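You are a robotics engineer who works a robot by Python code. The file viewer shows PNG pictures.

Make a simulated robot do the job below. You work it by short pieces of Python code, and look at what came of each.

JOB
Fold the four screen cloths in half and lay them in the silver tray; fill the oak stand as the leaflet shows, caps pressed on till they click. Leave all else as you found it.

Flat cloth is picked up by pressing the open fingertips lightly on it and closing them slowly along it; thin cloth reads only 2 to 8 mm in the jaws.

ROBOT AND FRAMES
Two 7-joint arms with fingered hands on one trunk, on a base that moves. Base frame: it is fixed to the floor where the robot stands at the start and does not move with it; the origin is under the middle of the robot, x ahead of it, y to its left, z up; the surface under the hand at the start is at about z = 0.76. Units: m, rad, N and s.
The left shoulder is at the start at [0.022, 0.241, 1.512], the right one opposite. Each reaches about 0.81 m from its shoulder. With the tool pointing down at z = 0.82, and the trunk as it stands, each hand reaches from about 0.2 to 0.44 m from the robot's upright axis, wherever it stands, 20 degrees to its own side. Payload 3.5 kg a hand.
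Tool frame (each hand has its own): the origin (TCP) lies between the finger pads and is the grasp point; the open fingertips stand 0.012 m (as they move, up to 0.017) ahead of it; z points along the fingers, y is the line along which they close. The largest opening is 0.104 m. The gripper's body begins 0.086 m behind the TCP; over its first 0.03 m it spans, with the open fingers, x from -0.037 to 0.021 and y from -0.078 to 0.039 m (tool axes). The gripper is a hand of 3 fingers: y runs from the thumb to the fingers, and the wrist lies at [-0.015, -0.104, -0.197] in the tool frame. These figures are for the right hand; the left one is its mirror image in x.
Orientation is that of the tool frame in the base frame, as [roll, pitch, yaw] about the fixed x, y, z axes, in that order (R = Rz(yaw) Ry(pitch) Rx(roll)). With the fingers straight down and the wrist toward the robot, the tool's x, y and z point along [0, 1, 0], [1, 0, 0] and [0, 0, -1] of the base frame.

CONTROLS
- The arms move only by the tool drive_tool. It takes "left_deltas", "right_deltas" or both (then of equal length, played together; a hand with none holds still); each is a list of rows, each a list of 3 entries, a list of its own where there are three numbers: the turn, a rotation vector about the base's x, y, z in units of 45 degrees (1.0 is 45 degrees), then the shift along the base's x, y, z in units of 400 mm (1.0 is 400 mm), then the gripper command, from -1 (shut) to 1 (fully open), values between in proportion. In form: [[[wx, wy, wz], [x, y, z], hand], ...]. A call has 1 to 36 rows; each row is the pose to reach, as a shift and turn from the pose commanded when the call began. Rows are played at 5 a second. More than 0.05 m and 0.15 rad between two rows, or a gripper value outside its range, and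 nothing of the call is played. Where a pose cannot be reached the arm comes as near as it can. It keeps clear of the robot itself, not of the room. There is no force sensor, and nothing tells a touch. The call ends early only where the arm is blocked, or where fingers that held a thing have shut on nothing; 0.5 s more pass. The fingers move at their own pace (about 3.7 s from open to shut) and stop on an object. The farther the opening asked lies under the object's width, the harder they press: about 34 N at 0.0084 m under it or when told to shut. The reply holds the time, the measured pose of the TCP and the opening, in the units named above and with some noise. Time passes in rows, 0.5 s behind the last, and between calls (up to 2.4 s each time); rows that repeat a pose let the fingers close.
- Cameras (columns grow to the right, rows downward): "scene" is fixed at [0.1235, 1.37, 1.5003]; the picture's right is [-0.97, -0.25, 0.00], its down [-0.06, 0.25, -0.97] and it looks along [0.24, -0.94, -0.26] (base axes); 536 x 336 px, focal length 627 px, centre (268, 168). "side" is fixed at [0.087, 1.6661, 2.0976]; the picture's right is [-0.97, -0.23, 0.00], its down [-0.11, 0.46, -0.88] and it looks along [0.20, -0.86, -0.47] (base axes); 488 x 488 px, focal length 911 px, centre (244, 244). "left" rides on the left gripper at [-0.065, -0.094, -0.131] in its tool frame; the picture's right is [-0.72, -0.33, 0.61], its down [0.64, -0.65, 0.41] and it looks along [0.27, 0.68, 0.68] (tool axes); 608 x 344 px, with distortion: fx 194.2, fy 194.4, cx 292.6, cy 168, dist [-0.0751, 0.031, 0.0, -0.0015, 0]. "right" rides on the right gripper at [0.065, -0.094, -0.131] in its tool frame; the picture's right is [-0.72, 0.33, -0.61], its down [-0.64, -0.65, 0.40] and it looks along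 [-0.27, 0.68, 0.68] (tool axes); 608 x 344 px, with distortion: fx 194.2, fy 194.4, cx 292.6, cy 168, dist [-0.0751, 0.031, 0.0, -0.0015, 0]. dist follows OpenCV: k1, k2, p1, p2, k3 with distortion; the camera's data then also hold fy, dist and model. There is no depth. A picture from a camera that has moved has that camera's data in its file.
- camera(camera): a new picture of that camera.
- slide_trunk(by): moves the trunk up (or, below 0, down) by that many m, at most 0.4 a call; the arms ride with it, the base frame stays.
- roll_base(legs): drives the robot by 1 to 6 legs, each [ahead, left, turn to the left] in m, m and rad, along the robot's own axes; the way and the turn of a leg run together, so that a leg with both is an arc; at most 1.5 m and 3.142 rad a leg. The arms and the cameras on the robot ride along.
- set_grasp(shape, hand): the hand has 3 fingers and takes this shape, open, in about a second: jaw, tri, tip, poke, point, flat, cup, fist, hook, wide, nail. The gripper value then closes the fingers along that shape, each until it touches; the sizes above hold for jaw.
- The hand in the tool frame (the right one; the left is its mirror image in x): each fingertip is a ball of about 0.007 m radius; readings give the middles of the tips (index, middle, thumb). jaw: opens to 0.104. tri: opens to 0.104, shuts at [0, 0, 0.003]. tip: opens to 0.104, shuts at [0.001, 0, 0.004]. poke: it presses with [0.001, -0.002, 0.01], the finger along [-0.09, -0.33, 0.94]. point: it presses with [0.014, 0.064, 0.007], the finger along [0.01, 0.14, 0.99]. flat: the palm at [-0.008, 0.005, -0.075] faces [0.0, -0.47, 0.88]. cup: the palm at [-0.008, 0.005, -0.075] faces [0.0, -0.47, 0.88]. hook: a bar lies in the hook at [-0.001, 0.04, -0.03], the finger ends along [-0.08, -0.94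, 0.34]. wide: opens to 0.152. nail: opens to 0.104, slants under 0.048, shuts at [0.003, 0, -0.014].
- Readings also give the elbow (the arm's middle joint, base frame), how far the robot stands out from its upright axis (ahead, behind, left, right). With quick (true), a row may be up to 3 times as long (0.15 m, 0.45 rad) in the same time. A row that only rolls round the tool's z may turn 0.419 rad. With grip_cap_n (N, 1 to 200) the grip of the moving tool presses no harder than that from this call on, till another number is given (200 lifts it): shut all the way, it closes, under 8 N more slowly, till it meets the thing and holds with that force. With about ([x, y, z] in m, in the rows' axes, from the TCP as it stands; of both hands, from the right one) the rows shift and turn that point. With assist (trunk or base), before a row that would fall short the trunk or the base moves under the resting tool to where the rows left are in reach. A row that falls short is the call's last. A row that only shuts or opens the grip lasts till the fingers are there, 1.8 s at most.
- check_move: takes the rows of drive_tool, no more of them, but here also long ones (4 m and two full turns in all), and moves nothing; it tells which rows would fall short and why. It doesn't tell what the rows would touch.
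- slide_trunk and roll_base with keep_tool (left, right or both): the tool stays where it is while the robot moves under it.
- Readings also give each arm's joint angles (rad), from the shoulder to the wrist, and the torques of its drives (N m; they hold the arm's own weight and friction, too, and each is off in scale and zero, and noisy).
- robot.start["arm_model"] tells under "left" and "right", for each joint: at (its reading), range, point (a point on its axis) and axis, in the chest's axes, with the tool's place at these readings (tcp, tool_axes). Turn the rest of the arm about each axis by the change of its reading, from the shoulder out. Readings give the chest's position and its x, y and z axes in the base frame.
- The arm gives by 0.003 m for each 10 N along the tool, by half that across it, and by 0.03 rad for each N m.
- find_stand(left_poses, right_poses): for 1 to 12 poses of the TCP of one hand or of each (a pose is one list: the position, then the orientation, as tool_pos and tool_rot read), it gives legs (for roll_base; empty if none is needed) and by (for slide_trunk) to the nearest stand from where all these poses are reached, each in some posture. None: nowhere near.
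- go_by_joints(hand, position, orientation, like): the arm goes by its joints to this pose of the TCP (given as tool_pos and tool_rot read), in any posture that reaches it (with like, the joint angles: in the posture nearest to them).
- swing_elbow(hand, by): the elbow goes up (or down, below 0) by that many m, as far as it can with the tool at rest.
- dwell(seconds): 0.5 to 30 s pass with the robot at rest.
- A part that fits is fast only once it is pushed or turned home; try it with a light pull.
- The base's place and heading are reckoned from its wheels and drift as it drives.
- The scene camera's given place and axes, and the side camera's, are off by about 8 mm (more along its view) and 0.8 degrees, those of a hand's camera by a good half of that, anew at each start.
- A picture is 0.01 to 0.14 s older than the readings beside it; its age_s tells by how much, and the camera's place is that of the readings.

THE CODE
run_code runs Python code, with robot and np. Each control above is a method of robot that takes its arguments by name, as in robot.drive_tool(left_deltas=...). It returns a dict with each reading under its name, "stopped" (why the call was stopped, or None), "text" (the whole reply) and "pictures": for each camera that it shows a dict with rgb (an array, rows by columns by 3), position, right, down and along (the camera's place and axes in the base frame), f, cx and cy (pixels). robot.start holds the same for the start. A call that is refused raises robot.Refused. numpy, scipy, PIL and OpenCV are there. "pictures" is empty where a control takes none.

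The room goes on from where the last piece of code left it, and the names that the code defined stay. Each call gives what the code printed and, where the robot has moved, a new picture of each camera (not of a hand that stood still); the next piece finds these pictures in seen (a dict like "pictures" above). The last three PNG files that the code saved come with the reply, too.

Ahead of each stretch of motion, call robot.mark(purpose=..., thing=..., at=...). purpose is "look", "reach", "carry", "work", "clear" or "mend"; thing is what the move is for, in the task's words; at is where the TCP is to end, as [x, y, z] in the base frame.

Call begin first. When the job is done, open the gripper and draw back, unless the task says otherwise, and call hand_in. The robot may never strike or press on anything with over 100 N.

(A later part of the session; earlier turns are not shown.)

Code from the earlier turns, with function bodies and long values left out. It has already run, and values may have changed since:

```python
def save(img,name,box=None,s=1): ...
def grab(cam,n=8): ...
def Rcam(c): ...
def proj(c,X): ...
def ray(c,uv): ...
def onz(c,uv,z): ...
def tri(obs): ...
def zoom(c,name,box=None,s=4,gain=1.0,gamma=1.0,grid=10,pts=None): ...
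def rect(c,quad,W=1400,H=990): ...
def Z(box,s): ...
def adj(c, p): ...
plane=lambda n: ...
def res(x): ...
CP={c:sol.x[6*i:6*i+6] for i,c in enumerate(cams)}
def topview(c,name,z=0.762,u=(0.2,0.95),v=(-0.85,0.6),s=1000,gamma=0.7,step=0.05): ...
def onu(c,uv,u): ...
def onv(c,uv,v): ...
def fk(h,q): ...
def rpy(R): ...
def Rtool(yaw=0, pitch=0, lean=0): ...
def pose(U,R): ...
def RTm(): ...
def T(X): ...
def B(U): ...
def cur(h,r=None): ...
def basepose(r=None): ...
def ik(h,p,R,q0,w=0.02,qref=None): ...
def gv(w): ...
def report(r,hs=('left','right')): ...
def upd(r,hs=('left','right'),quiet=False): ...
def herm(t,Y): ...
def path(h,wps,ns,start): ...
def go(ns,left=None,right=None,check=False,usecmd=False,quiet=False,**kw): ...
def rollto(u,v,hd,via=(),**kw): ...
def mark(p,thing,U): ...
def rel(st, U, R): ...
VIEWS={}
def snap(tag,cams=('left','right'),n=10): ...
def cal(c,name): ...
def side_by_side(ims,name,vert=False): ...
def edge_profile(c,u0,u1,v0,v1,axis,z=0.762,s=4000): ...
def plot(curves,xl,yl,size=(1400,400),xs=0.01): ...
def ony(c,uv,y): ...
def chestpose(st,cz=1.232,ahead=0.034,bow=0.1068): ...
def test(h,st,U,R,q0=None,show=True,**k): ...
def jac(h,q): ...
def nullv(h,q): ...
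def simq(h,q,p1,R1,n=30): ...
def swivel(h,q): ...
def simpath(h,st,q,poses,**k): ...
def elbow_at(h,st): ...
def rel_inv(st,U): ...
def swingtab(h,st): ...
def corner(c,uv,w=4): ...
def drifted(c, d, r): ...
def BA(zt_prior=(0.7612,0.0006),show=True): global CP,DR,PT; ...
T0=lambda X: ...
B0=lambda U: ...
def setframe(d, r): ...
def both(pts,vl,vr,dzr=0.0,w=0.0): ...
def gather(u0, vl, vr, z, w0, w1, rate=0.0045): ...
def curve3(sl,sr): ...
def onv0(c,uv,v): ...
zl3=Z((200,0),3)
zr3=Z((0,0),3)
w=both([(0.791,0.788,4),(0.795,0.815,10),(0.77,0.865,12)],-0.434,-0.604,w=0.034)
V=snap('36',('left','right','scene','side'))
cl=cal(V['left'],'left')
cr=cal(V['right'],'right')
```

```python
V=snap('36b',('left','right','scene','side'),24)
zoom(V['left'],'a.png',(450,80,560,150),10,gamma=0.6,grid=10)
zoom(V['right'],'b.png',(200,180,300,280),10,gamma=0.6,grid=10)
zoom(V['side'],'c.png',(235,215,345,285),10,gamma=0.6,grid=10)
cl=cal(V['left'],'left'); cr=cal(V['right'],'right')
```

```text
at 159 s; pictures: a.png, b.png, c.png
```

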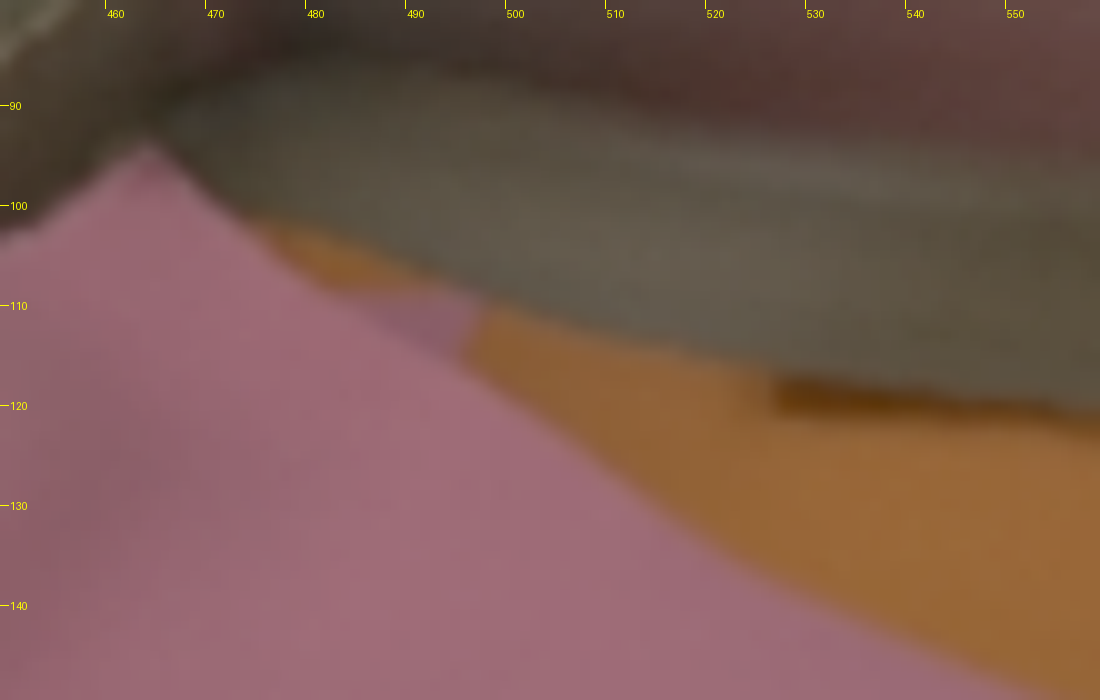

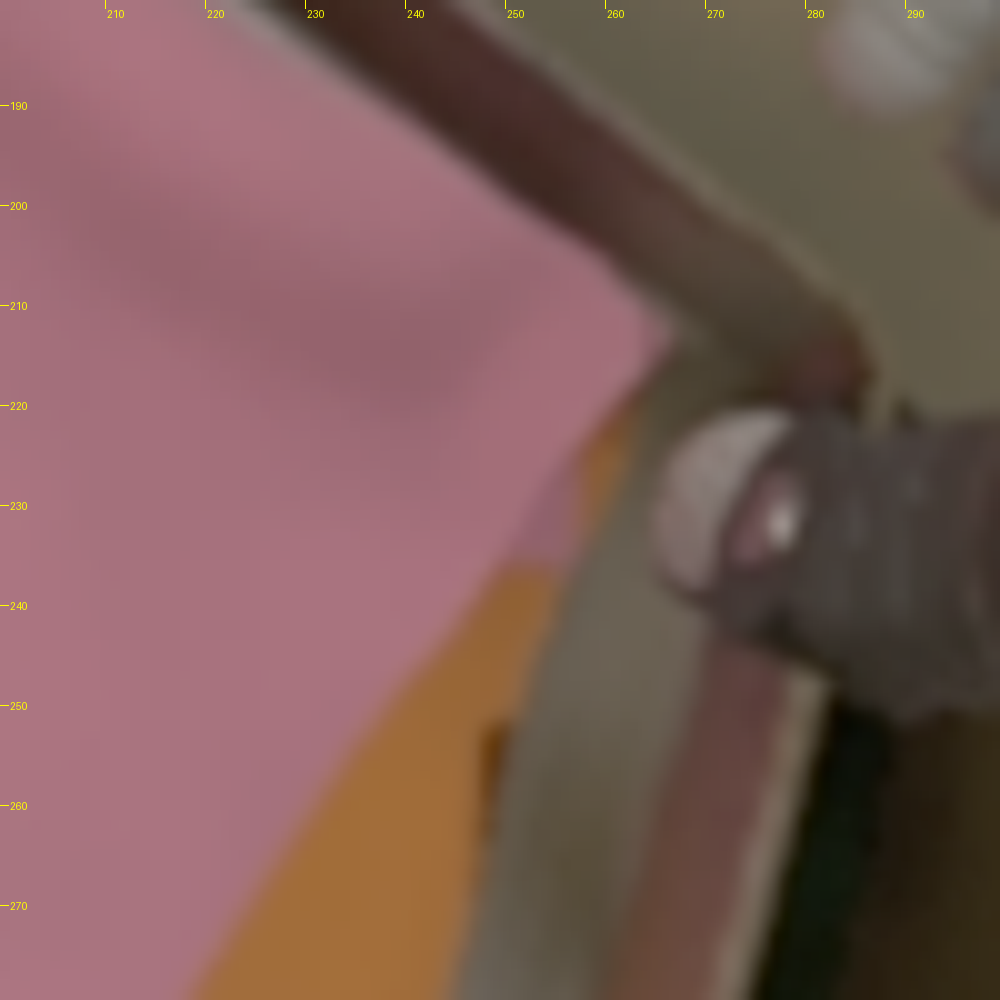

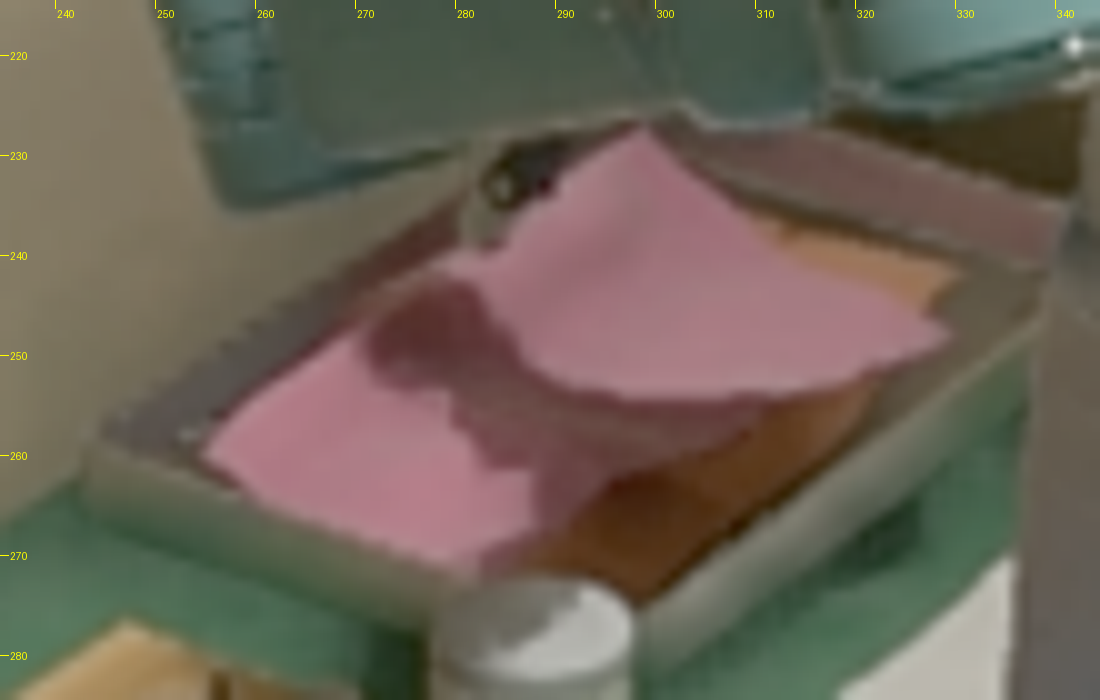

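```python
for n,a,b in [('foldR',(464.5,94.3),(266.5,213.5)),('tip',(498,110),(256,236.5)),('slit',(527,118.5),(249,252))]:
    X,e=tri([(cl,a),(cr,b)]); print(n,T(X).round(4),e)
sd=V['side']; 
try:
    print(CP.keys())
except Exception as e: print(e)
zoom(V['right'],'a.png',(0,50,304,344),4,gamma=0.6,grid=10)
V35=VIEWS['35']
zoom(V35['right'],'b.png',(240,180,320,280),10,gamma=0.5,grid=10)
zoom(V35['left'],'c.png',(470,20,608,100),8,gamma=0.5,grid=10)
```

```text
foldR [ 0.8138 -0.6251  0.7907] [array([0.3, 0.2]), array([ 0.2, -0.2])]
tip [ 0.7907 -0.6328  0.7696] [array([0.3, 0.2]), array([ 0.1, -0.2])]
slit [ 0.7678 -0.6321  0.7692] [array([0.3, 0.2]), array([ 0.1, -0.2])]
dict_keys(['scene', 'side', 'left', 'right'])
at 159 s; pictures: a.png, b.png, c.png
```

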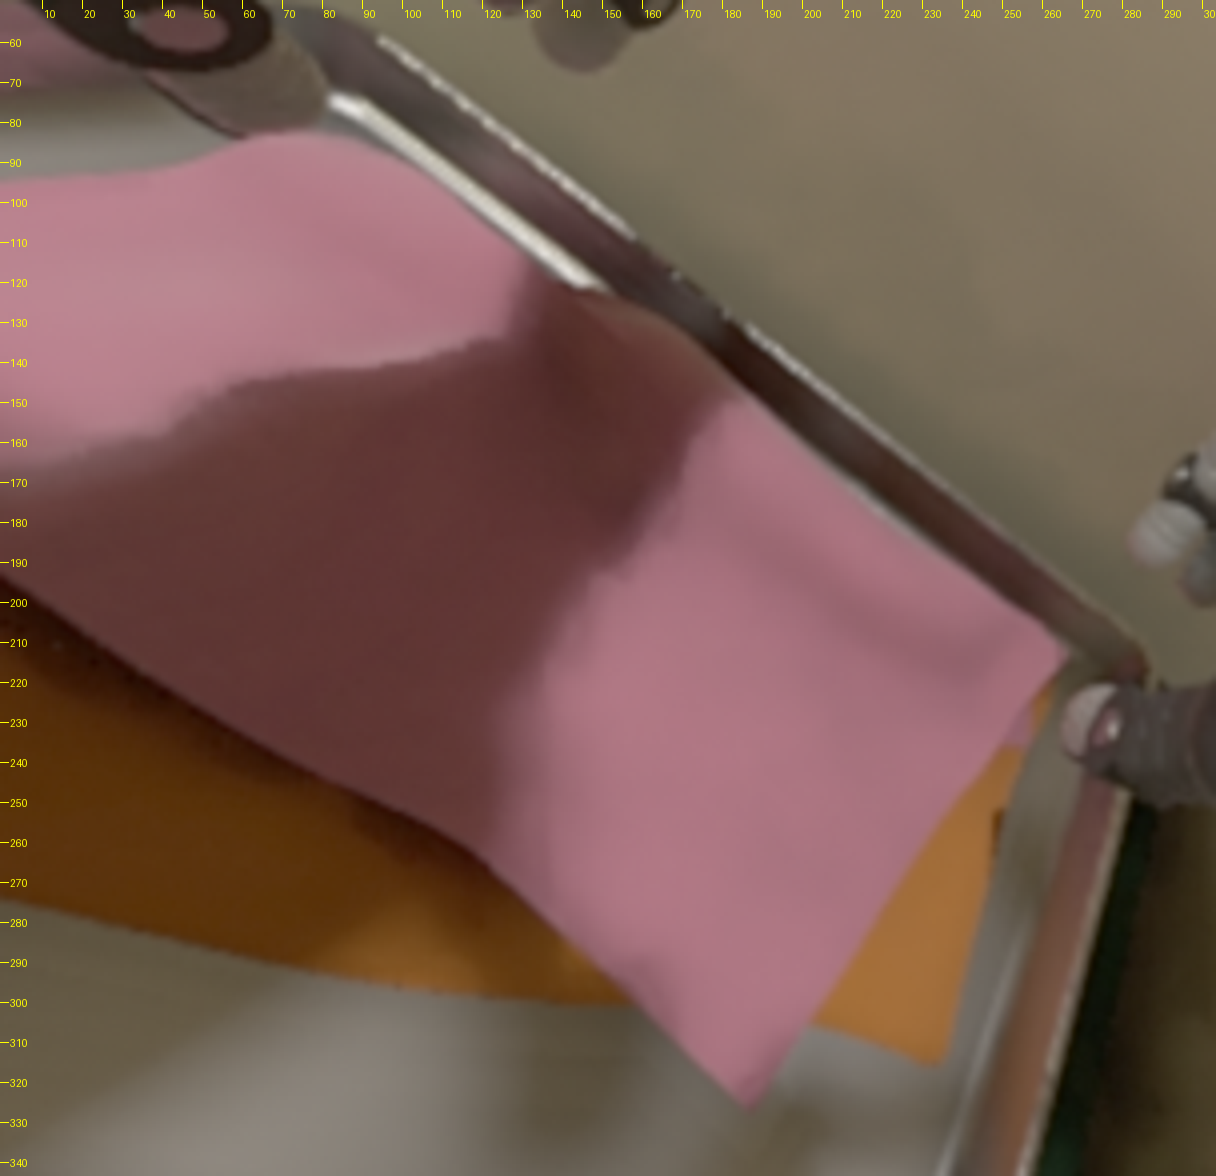

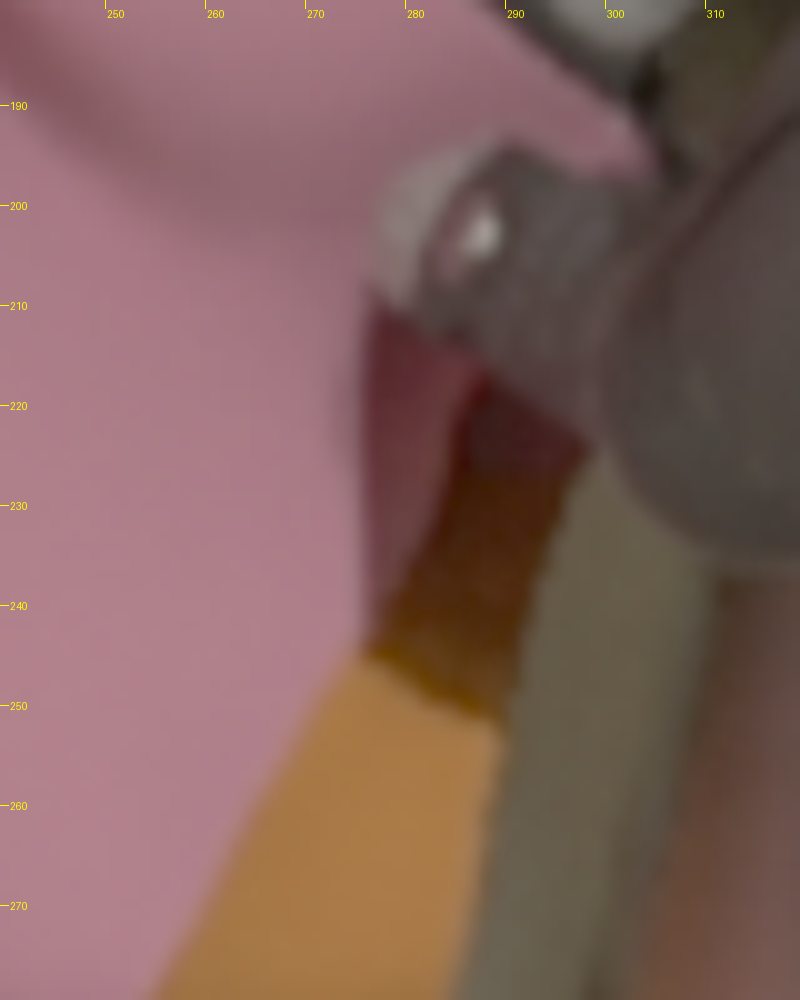

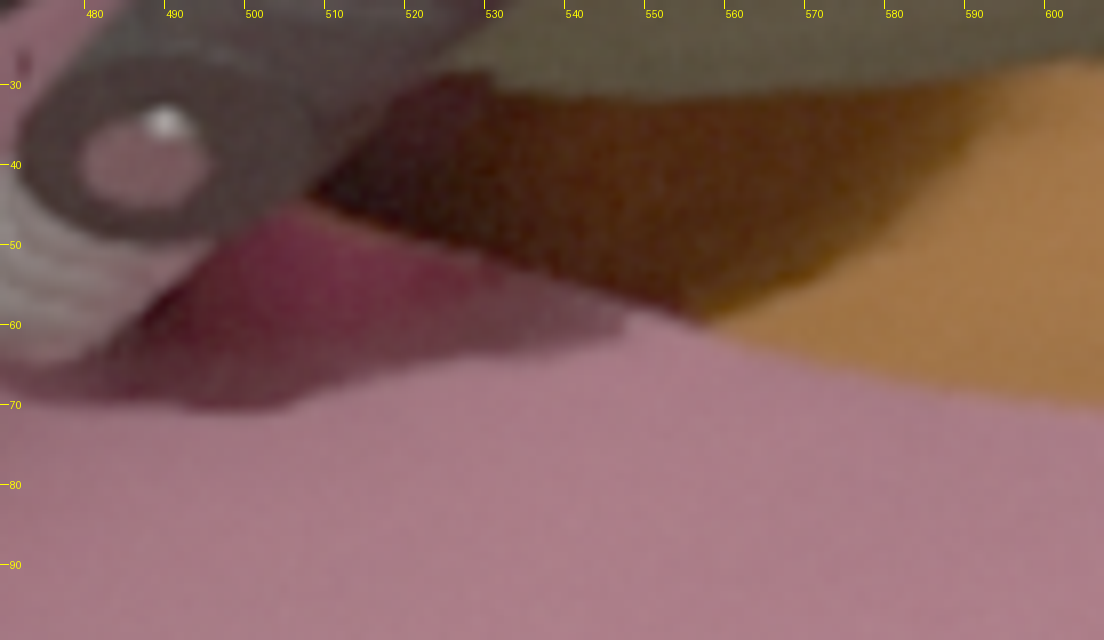

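```python
P=np.array([0.8015,-0.598,0.7865]); Rp=Rtool(0,8)
mark('mend','pink screen cloth',P)
go([3,3],right=[([0.799,-0.599,0.815],Rtool(0,9),0.030),(P,Rp,0.030)])
V=snap('37',('left','right'))
zoom(V['left'],'a.png',(400,40,580,180),6,gamma=0.55,grid=10)
zoom(V['right'],'b.png',(220,140,360,280),7,gamma=0.55,grid=10)
```

```text
t 160.6 stopped None base [  0.211  -0.253 -19.907] chest z 1.2316 out [0.73, 0.24, 0.3, 0.32]
  right [ 0.8017 -0.5981  0.7867] z-axis [ 0.143  0.007 -0.99 ] y-axis [0.99  0.001 0.143] w 0.0301 elbow [ 0.399 -0.586  1.032] q [ 0.88  0.08 -0.52  0.74  0.5  -0.65 -0.11] 
     tips [[0.0059, 0.0211, 0.0036], [-0.0104, 0.022, 0.0038], [-0.0001, -0.0228, 0.0027]] tau [15.11, -0.29, 2.24, 5.97, 0.14, 0.64, 0.1]
at 161 s; pictures: scene, right, side, a.png, b.png
```

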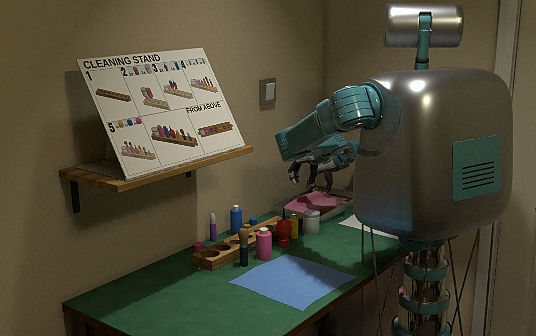

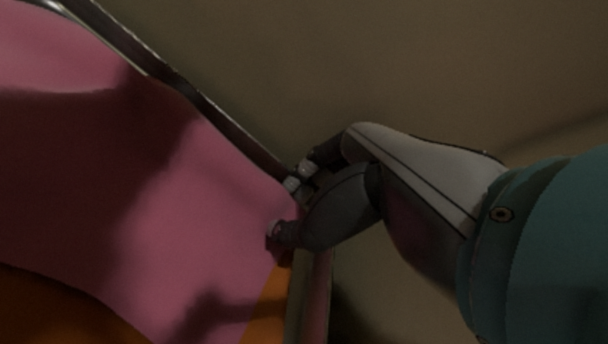

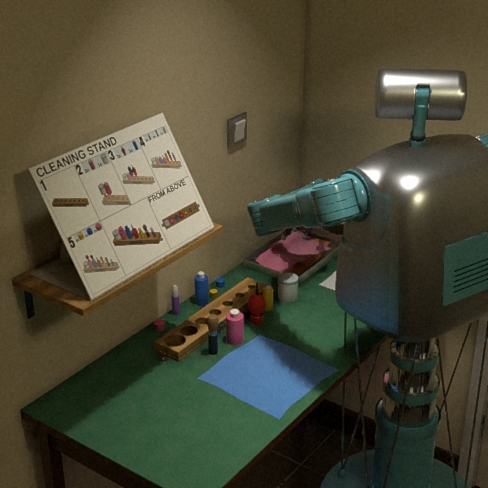

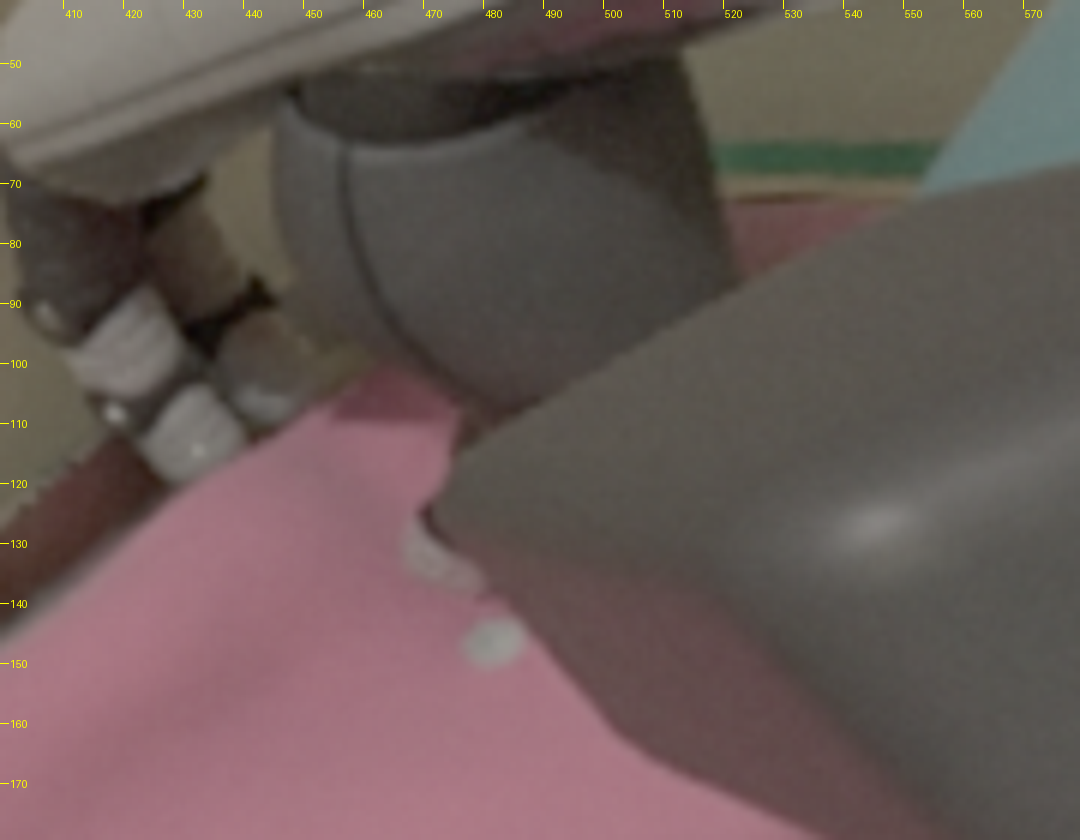

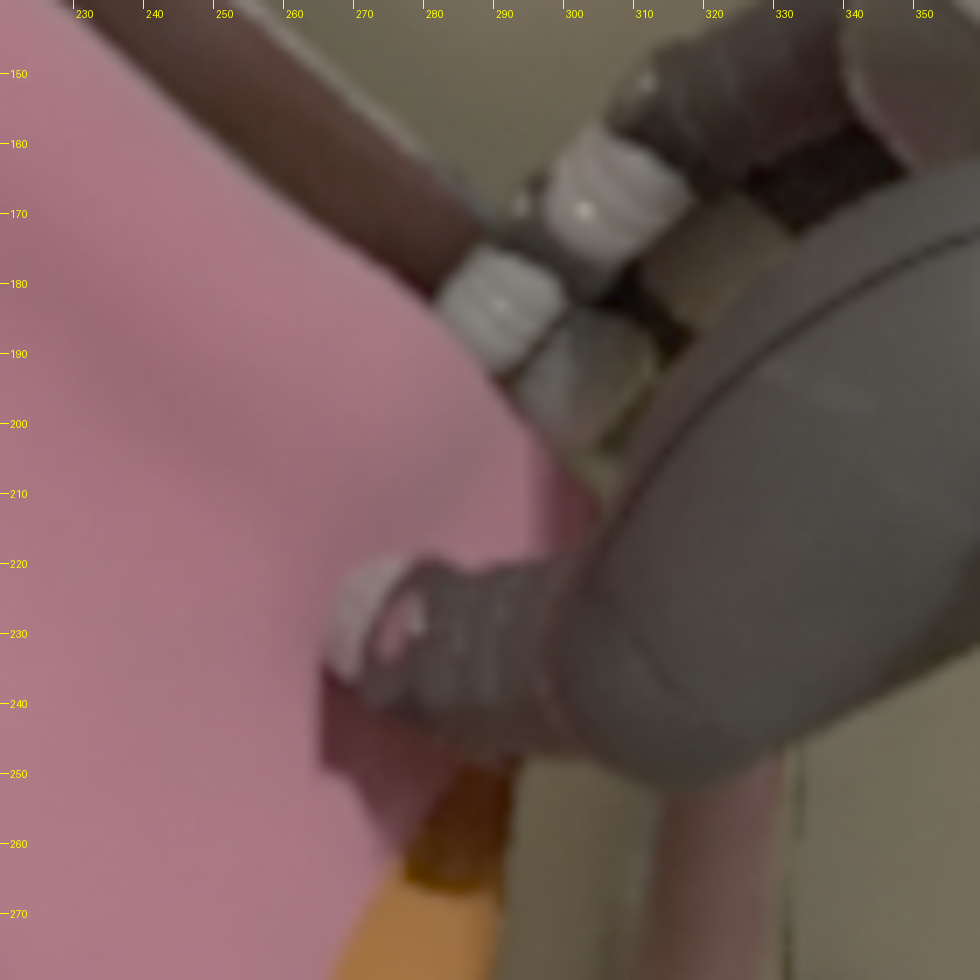

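```python
P=np.array([0.8015,-0.598,0.7835])
go([2,5,2],right=[(P,Rp,0.026),(P,Rp,0.0),(P,Rp,0.0)])
V=snap('38',('left','right'))
zoom(V['left'],'a.png',(400,40,580,180),6,gamma=0.55,grid=10)
zoom(V['right'],'b.png',(220,140,360,280),7,gamma=0.55,grid=10)
```

```text
t 163.2 stopped None base [  0.211  -0.253 -19.907] chest z 1.2317 out [0.72, 0.24, 0.3, 0.32]
  right [ 0.802  -0.5983  0.7849] z-axis [ 0.143 -0.007 -0.99 ] y-axis [0.99  0.002 0.143] w 0.0065 elbow [ 0.401 -0.584  1.032] q [ 0.89  0.07 -0.53  0.73  0.48 -0.64 -0.1 ] 
     tips [[0.0064, 0.0109, 0.003], [-0.0122, 0.0063, 0.0007], [0.0016, -0.0019, -0.0012]] tau [13.68, -0.32, 1.59, 4.69, 0.04, 0.26, 0.11]
at 163 s; pictures: scene, right, side, a.png, b.png
```

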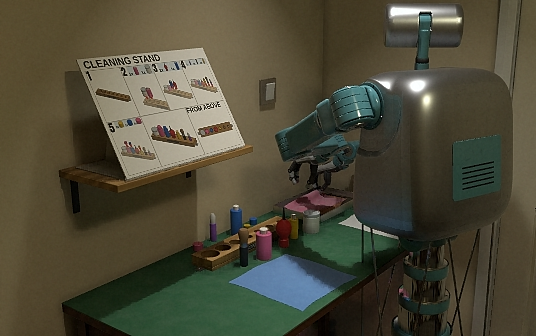

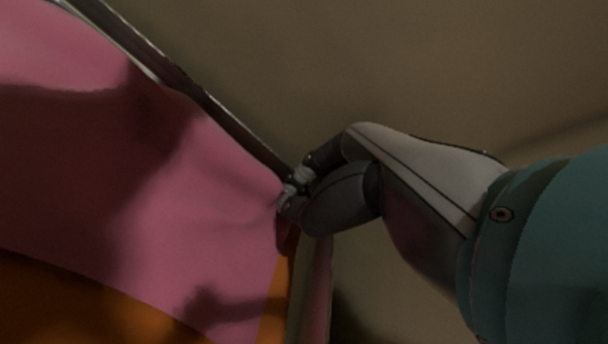

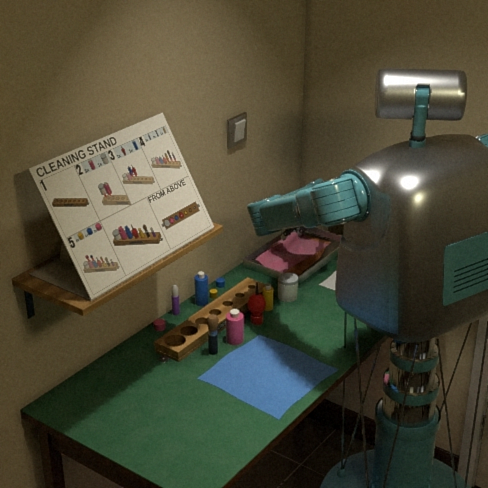

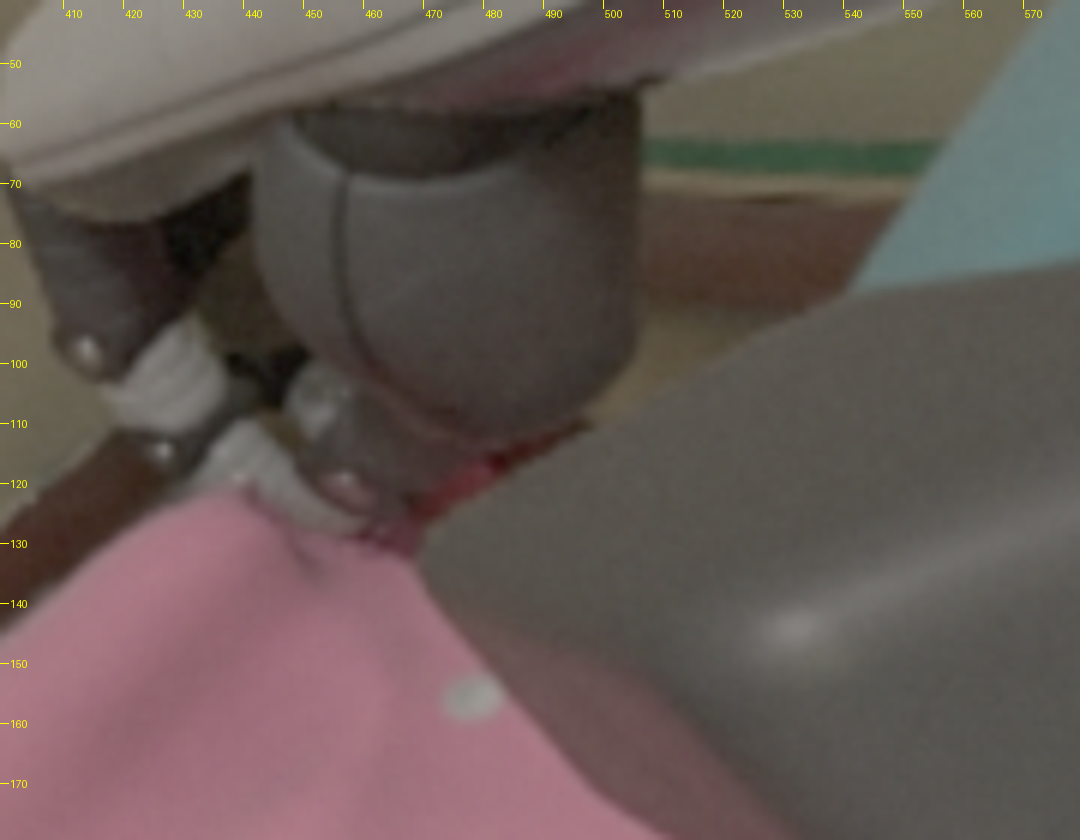

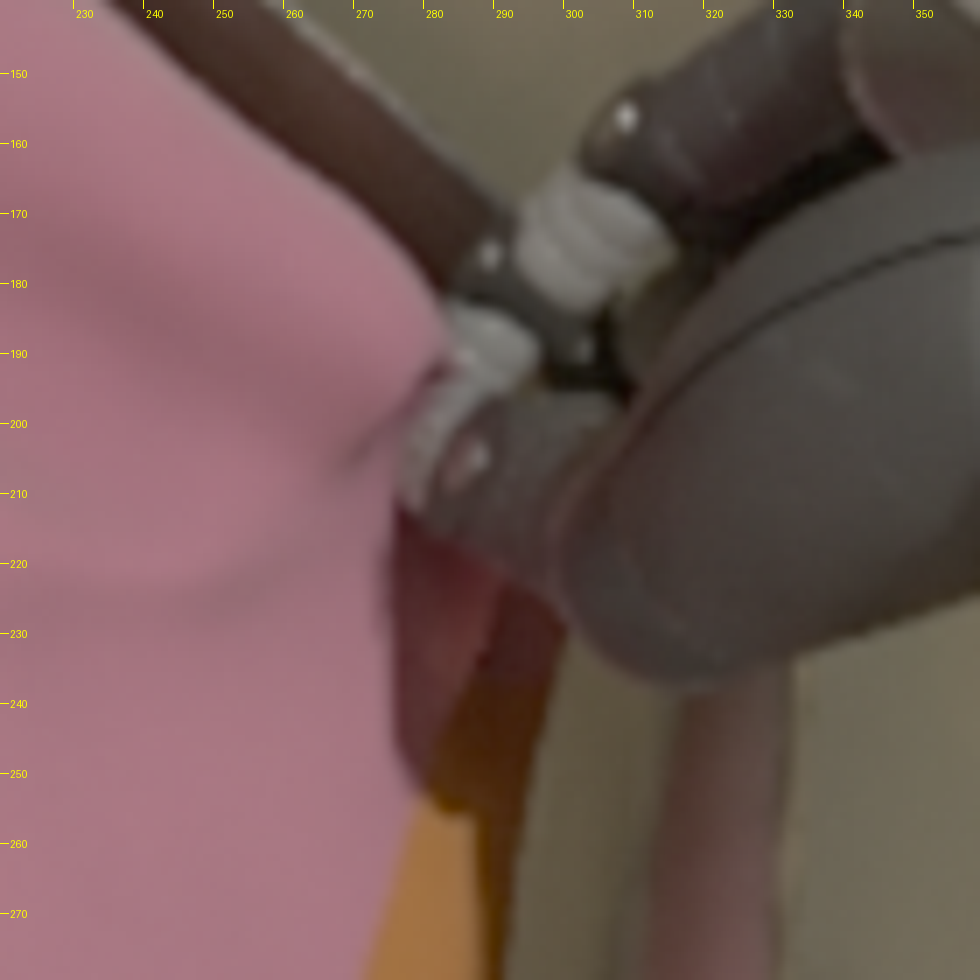

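```python
go([3,3],right=[([0.795,-0.596,0.810],Rtool(0,8),0.0),([0.780,-0.592,0.840],Rtool(0,8),0.0)])
V=snap('39',('left','right','scene'))
zoom(V['left'],'a.png',(260,20,608,344),3,gamma=0.55,grid=20)
zoom(V['right'],'b.png',(0,40,360,344),3,gamma=0.55,grid=20)
zoom(V['scene'],'c.png',(250,150,370,240),8,gamma=0.7,grid=10)
```

```text
t 165.0 stopped None base [  0.211  -0.253 -19.907] chest z 1.2316 out [0.7, 0.24, 0.3, 0.35]
  right [ 0.7796 -0.5918  0.8388] z-axis [ 0.136  0.    -0.991] y-axis [0.991 0.001 0.136] w 0.004 elbow [ 0.369 -0.604  1.012] q [ 0.78  0.17 -0.51  1.14  0.41 -0.91  0.04] 
     tips [[0.0072, 0.0108, 0.0041], [-0.0102, 0.0059, 0.0023], [0.002, -0.0015, -0.0001]] tau [14.44, 0.05, 3.14, 5.86, 0.14, 0.64, 0.04]
at 165 s; pictures: scene, right, side, a.png, b.png, c.png
```

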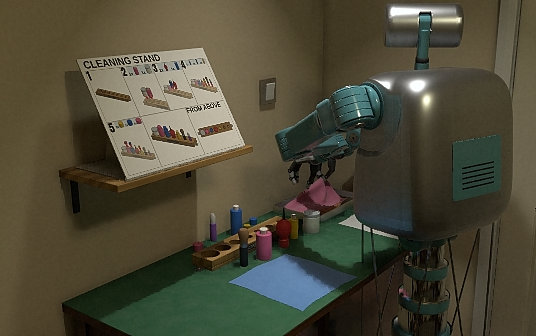

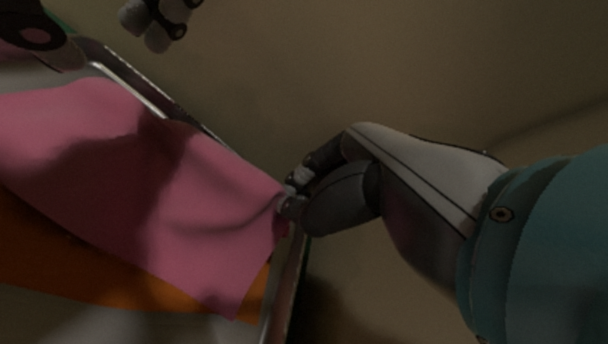

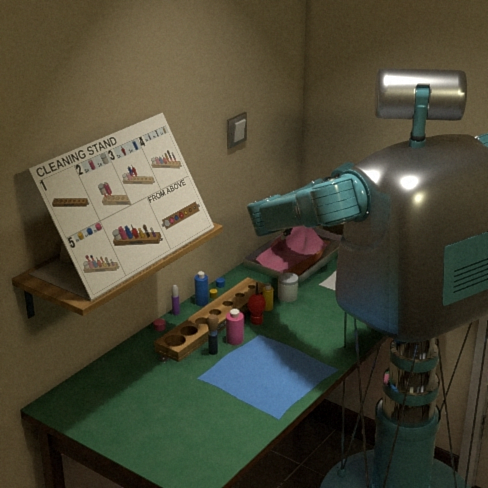

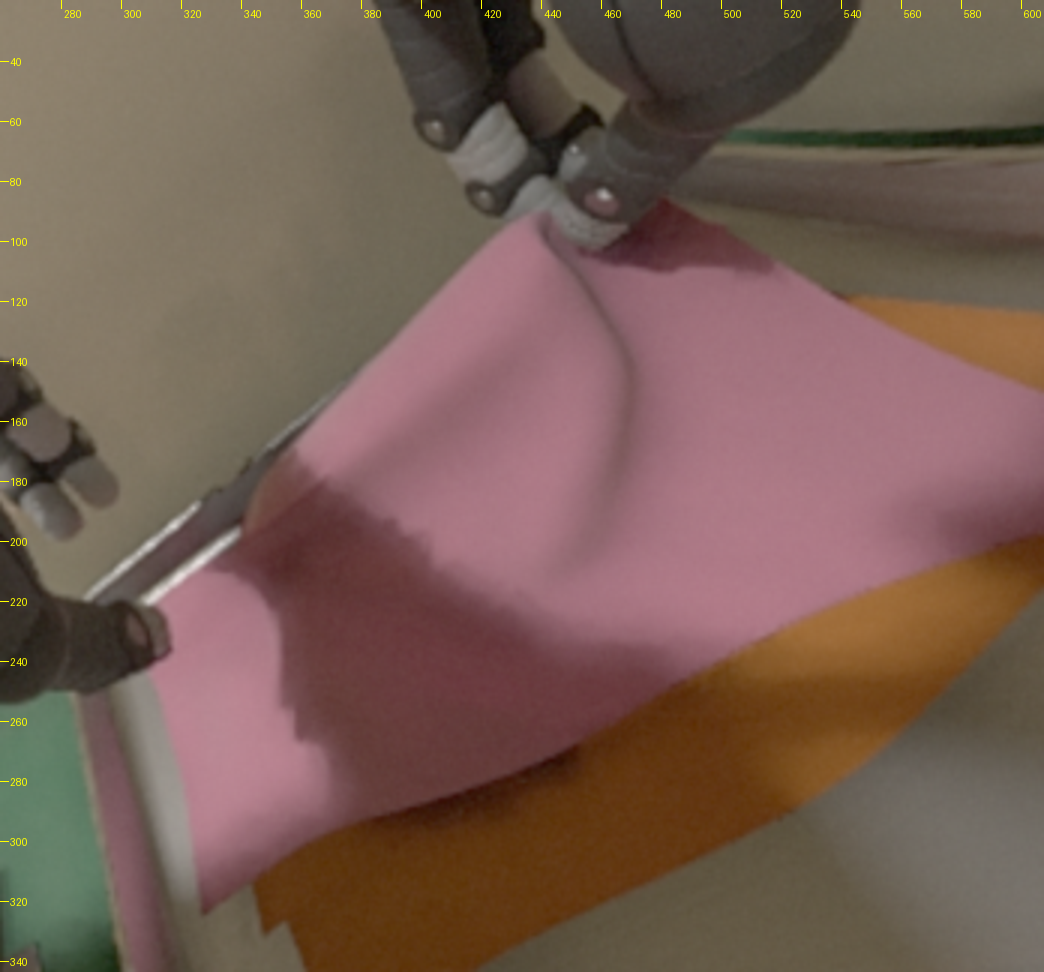

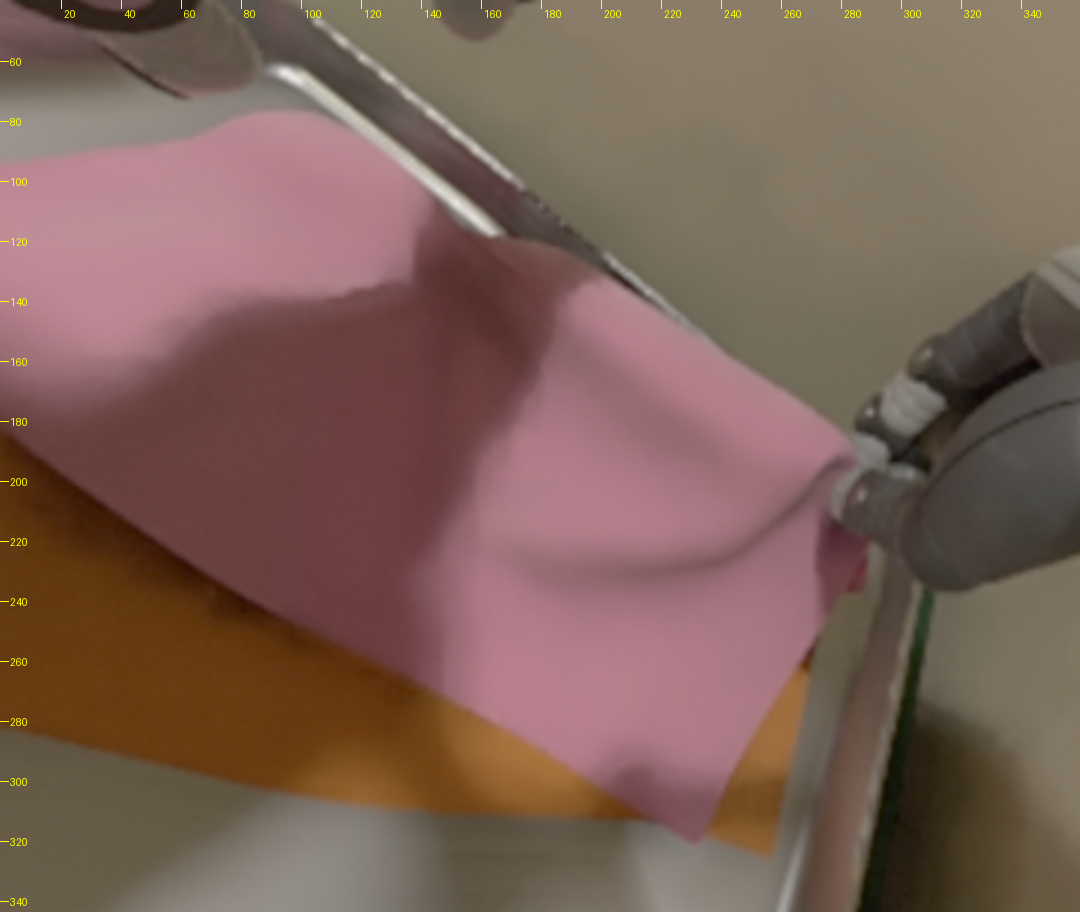

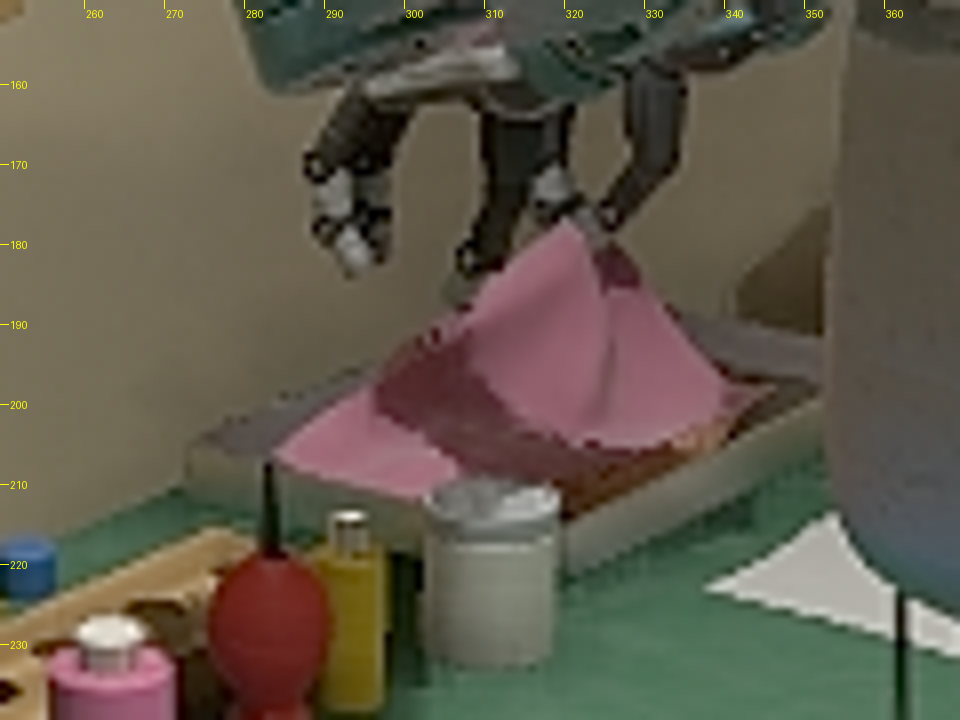

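```python
mark('mend','pink screen cloth',[0.75,-0.592,0.895])
go([6],right=[([0.748,-0.594,0.897],Rtool(0,8),0.0)],left=[([0.765,-0.385,0.855],Rtool(0,12,-15),0.036)])
V=snap('40',('left','right','scene','side'))
zoom(V['left'],'a.png',(260,20,608,344),3,gamma=0.55,grid=20)
zoom(V['right'],'b.png',(0,40,360,344),3,gamma=0.55,grid=20)
zoom(V['scene'],'c.png',(250,150,370,240),8,gamma=0.7,grid=10)
```

```text
t 167.1 stopped None base [  0.211  -0.253 -19.907] chest z 1.2318 out [0.67, 0.24, 0.39, 0.38]
  left [ 0.765  -0.3866  0.8553] z-axis [ 0.205 -0.262 -0.943] y-axis [0.977 0.002 0.212] w 0.0347 elbow [ 0.607 -0.045  1.067] q [ 1.08  0.39 -1.5   1.62  0.1  -1.3   1.86] 
     tips [[-0.0058, 0.0253, 0.0046], [0.0109, 0.0246, 0.0039], [0.0002, -0.0255, 0.0031]] tau [13.87, 1.2, 6.97, 3.0, -0.81, 0.07, -0.02]
  right [ 0.7479 -0.5942  0.8967] z-axis [ 0.136  0.002 -0.991] y-axis [0.991 0.    0.136] w 0.004 elbow [ 0.348 -0.631  1.009] q [ 0.75  0.28 -0.51  1.47  0.44 -1.13  0.14] 
     tips [[0.0072, 0.0108, 0.0041], [-0.0102, 0.0059, 0.0023], [0.002, -0.0015, -0.0001]] tau [14.37, 0.02, 3.68, 5.63, -0.07, 0.63, 0.15]
at 167 s; pictures: scene, right, left, side, a.png, b.png, c.png
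```

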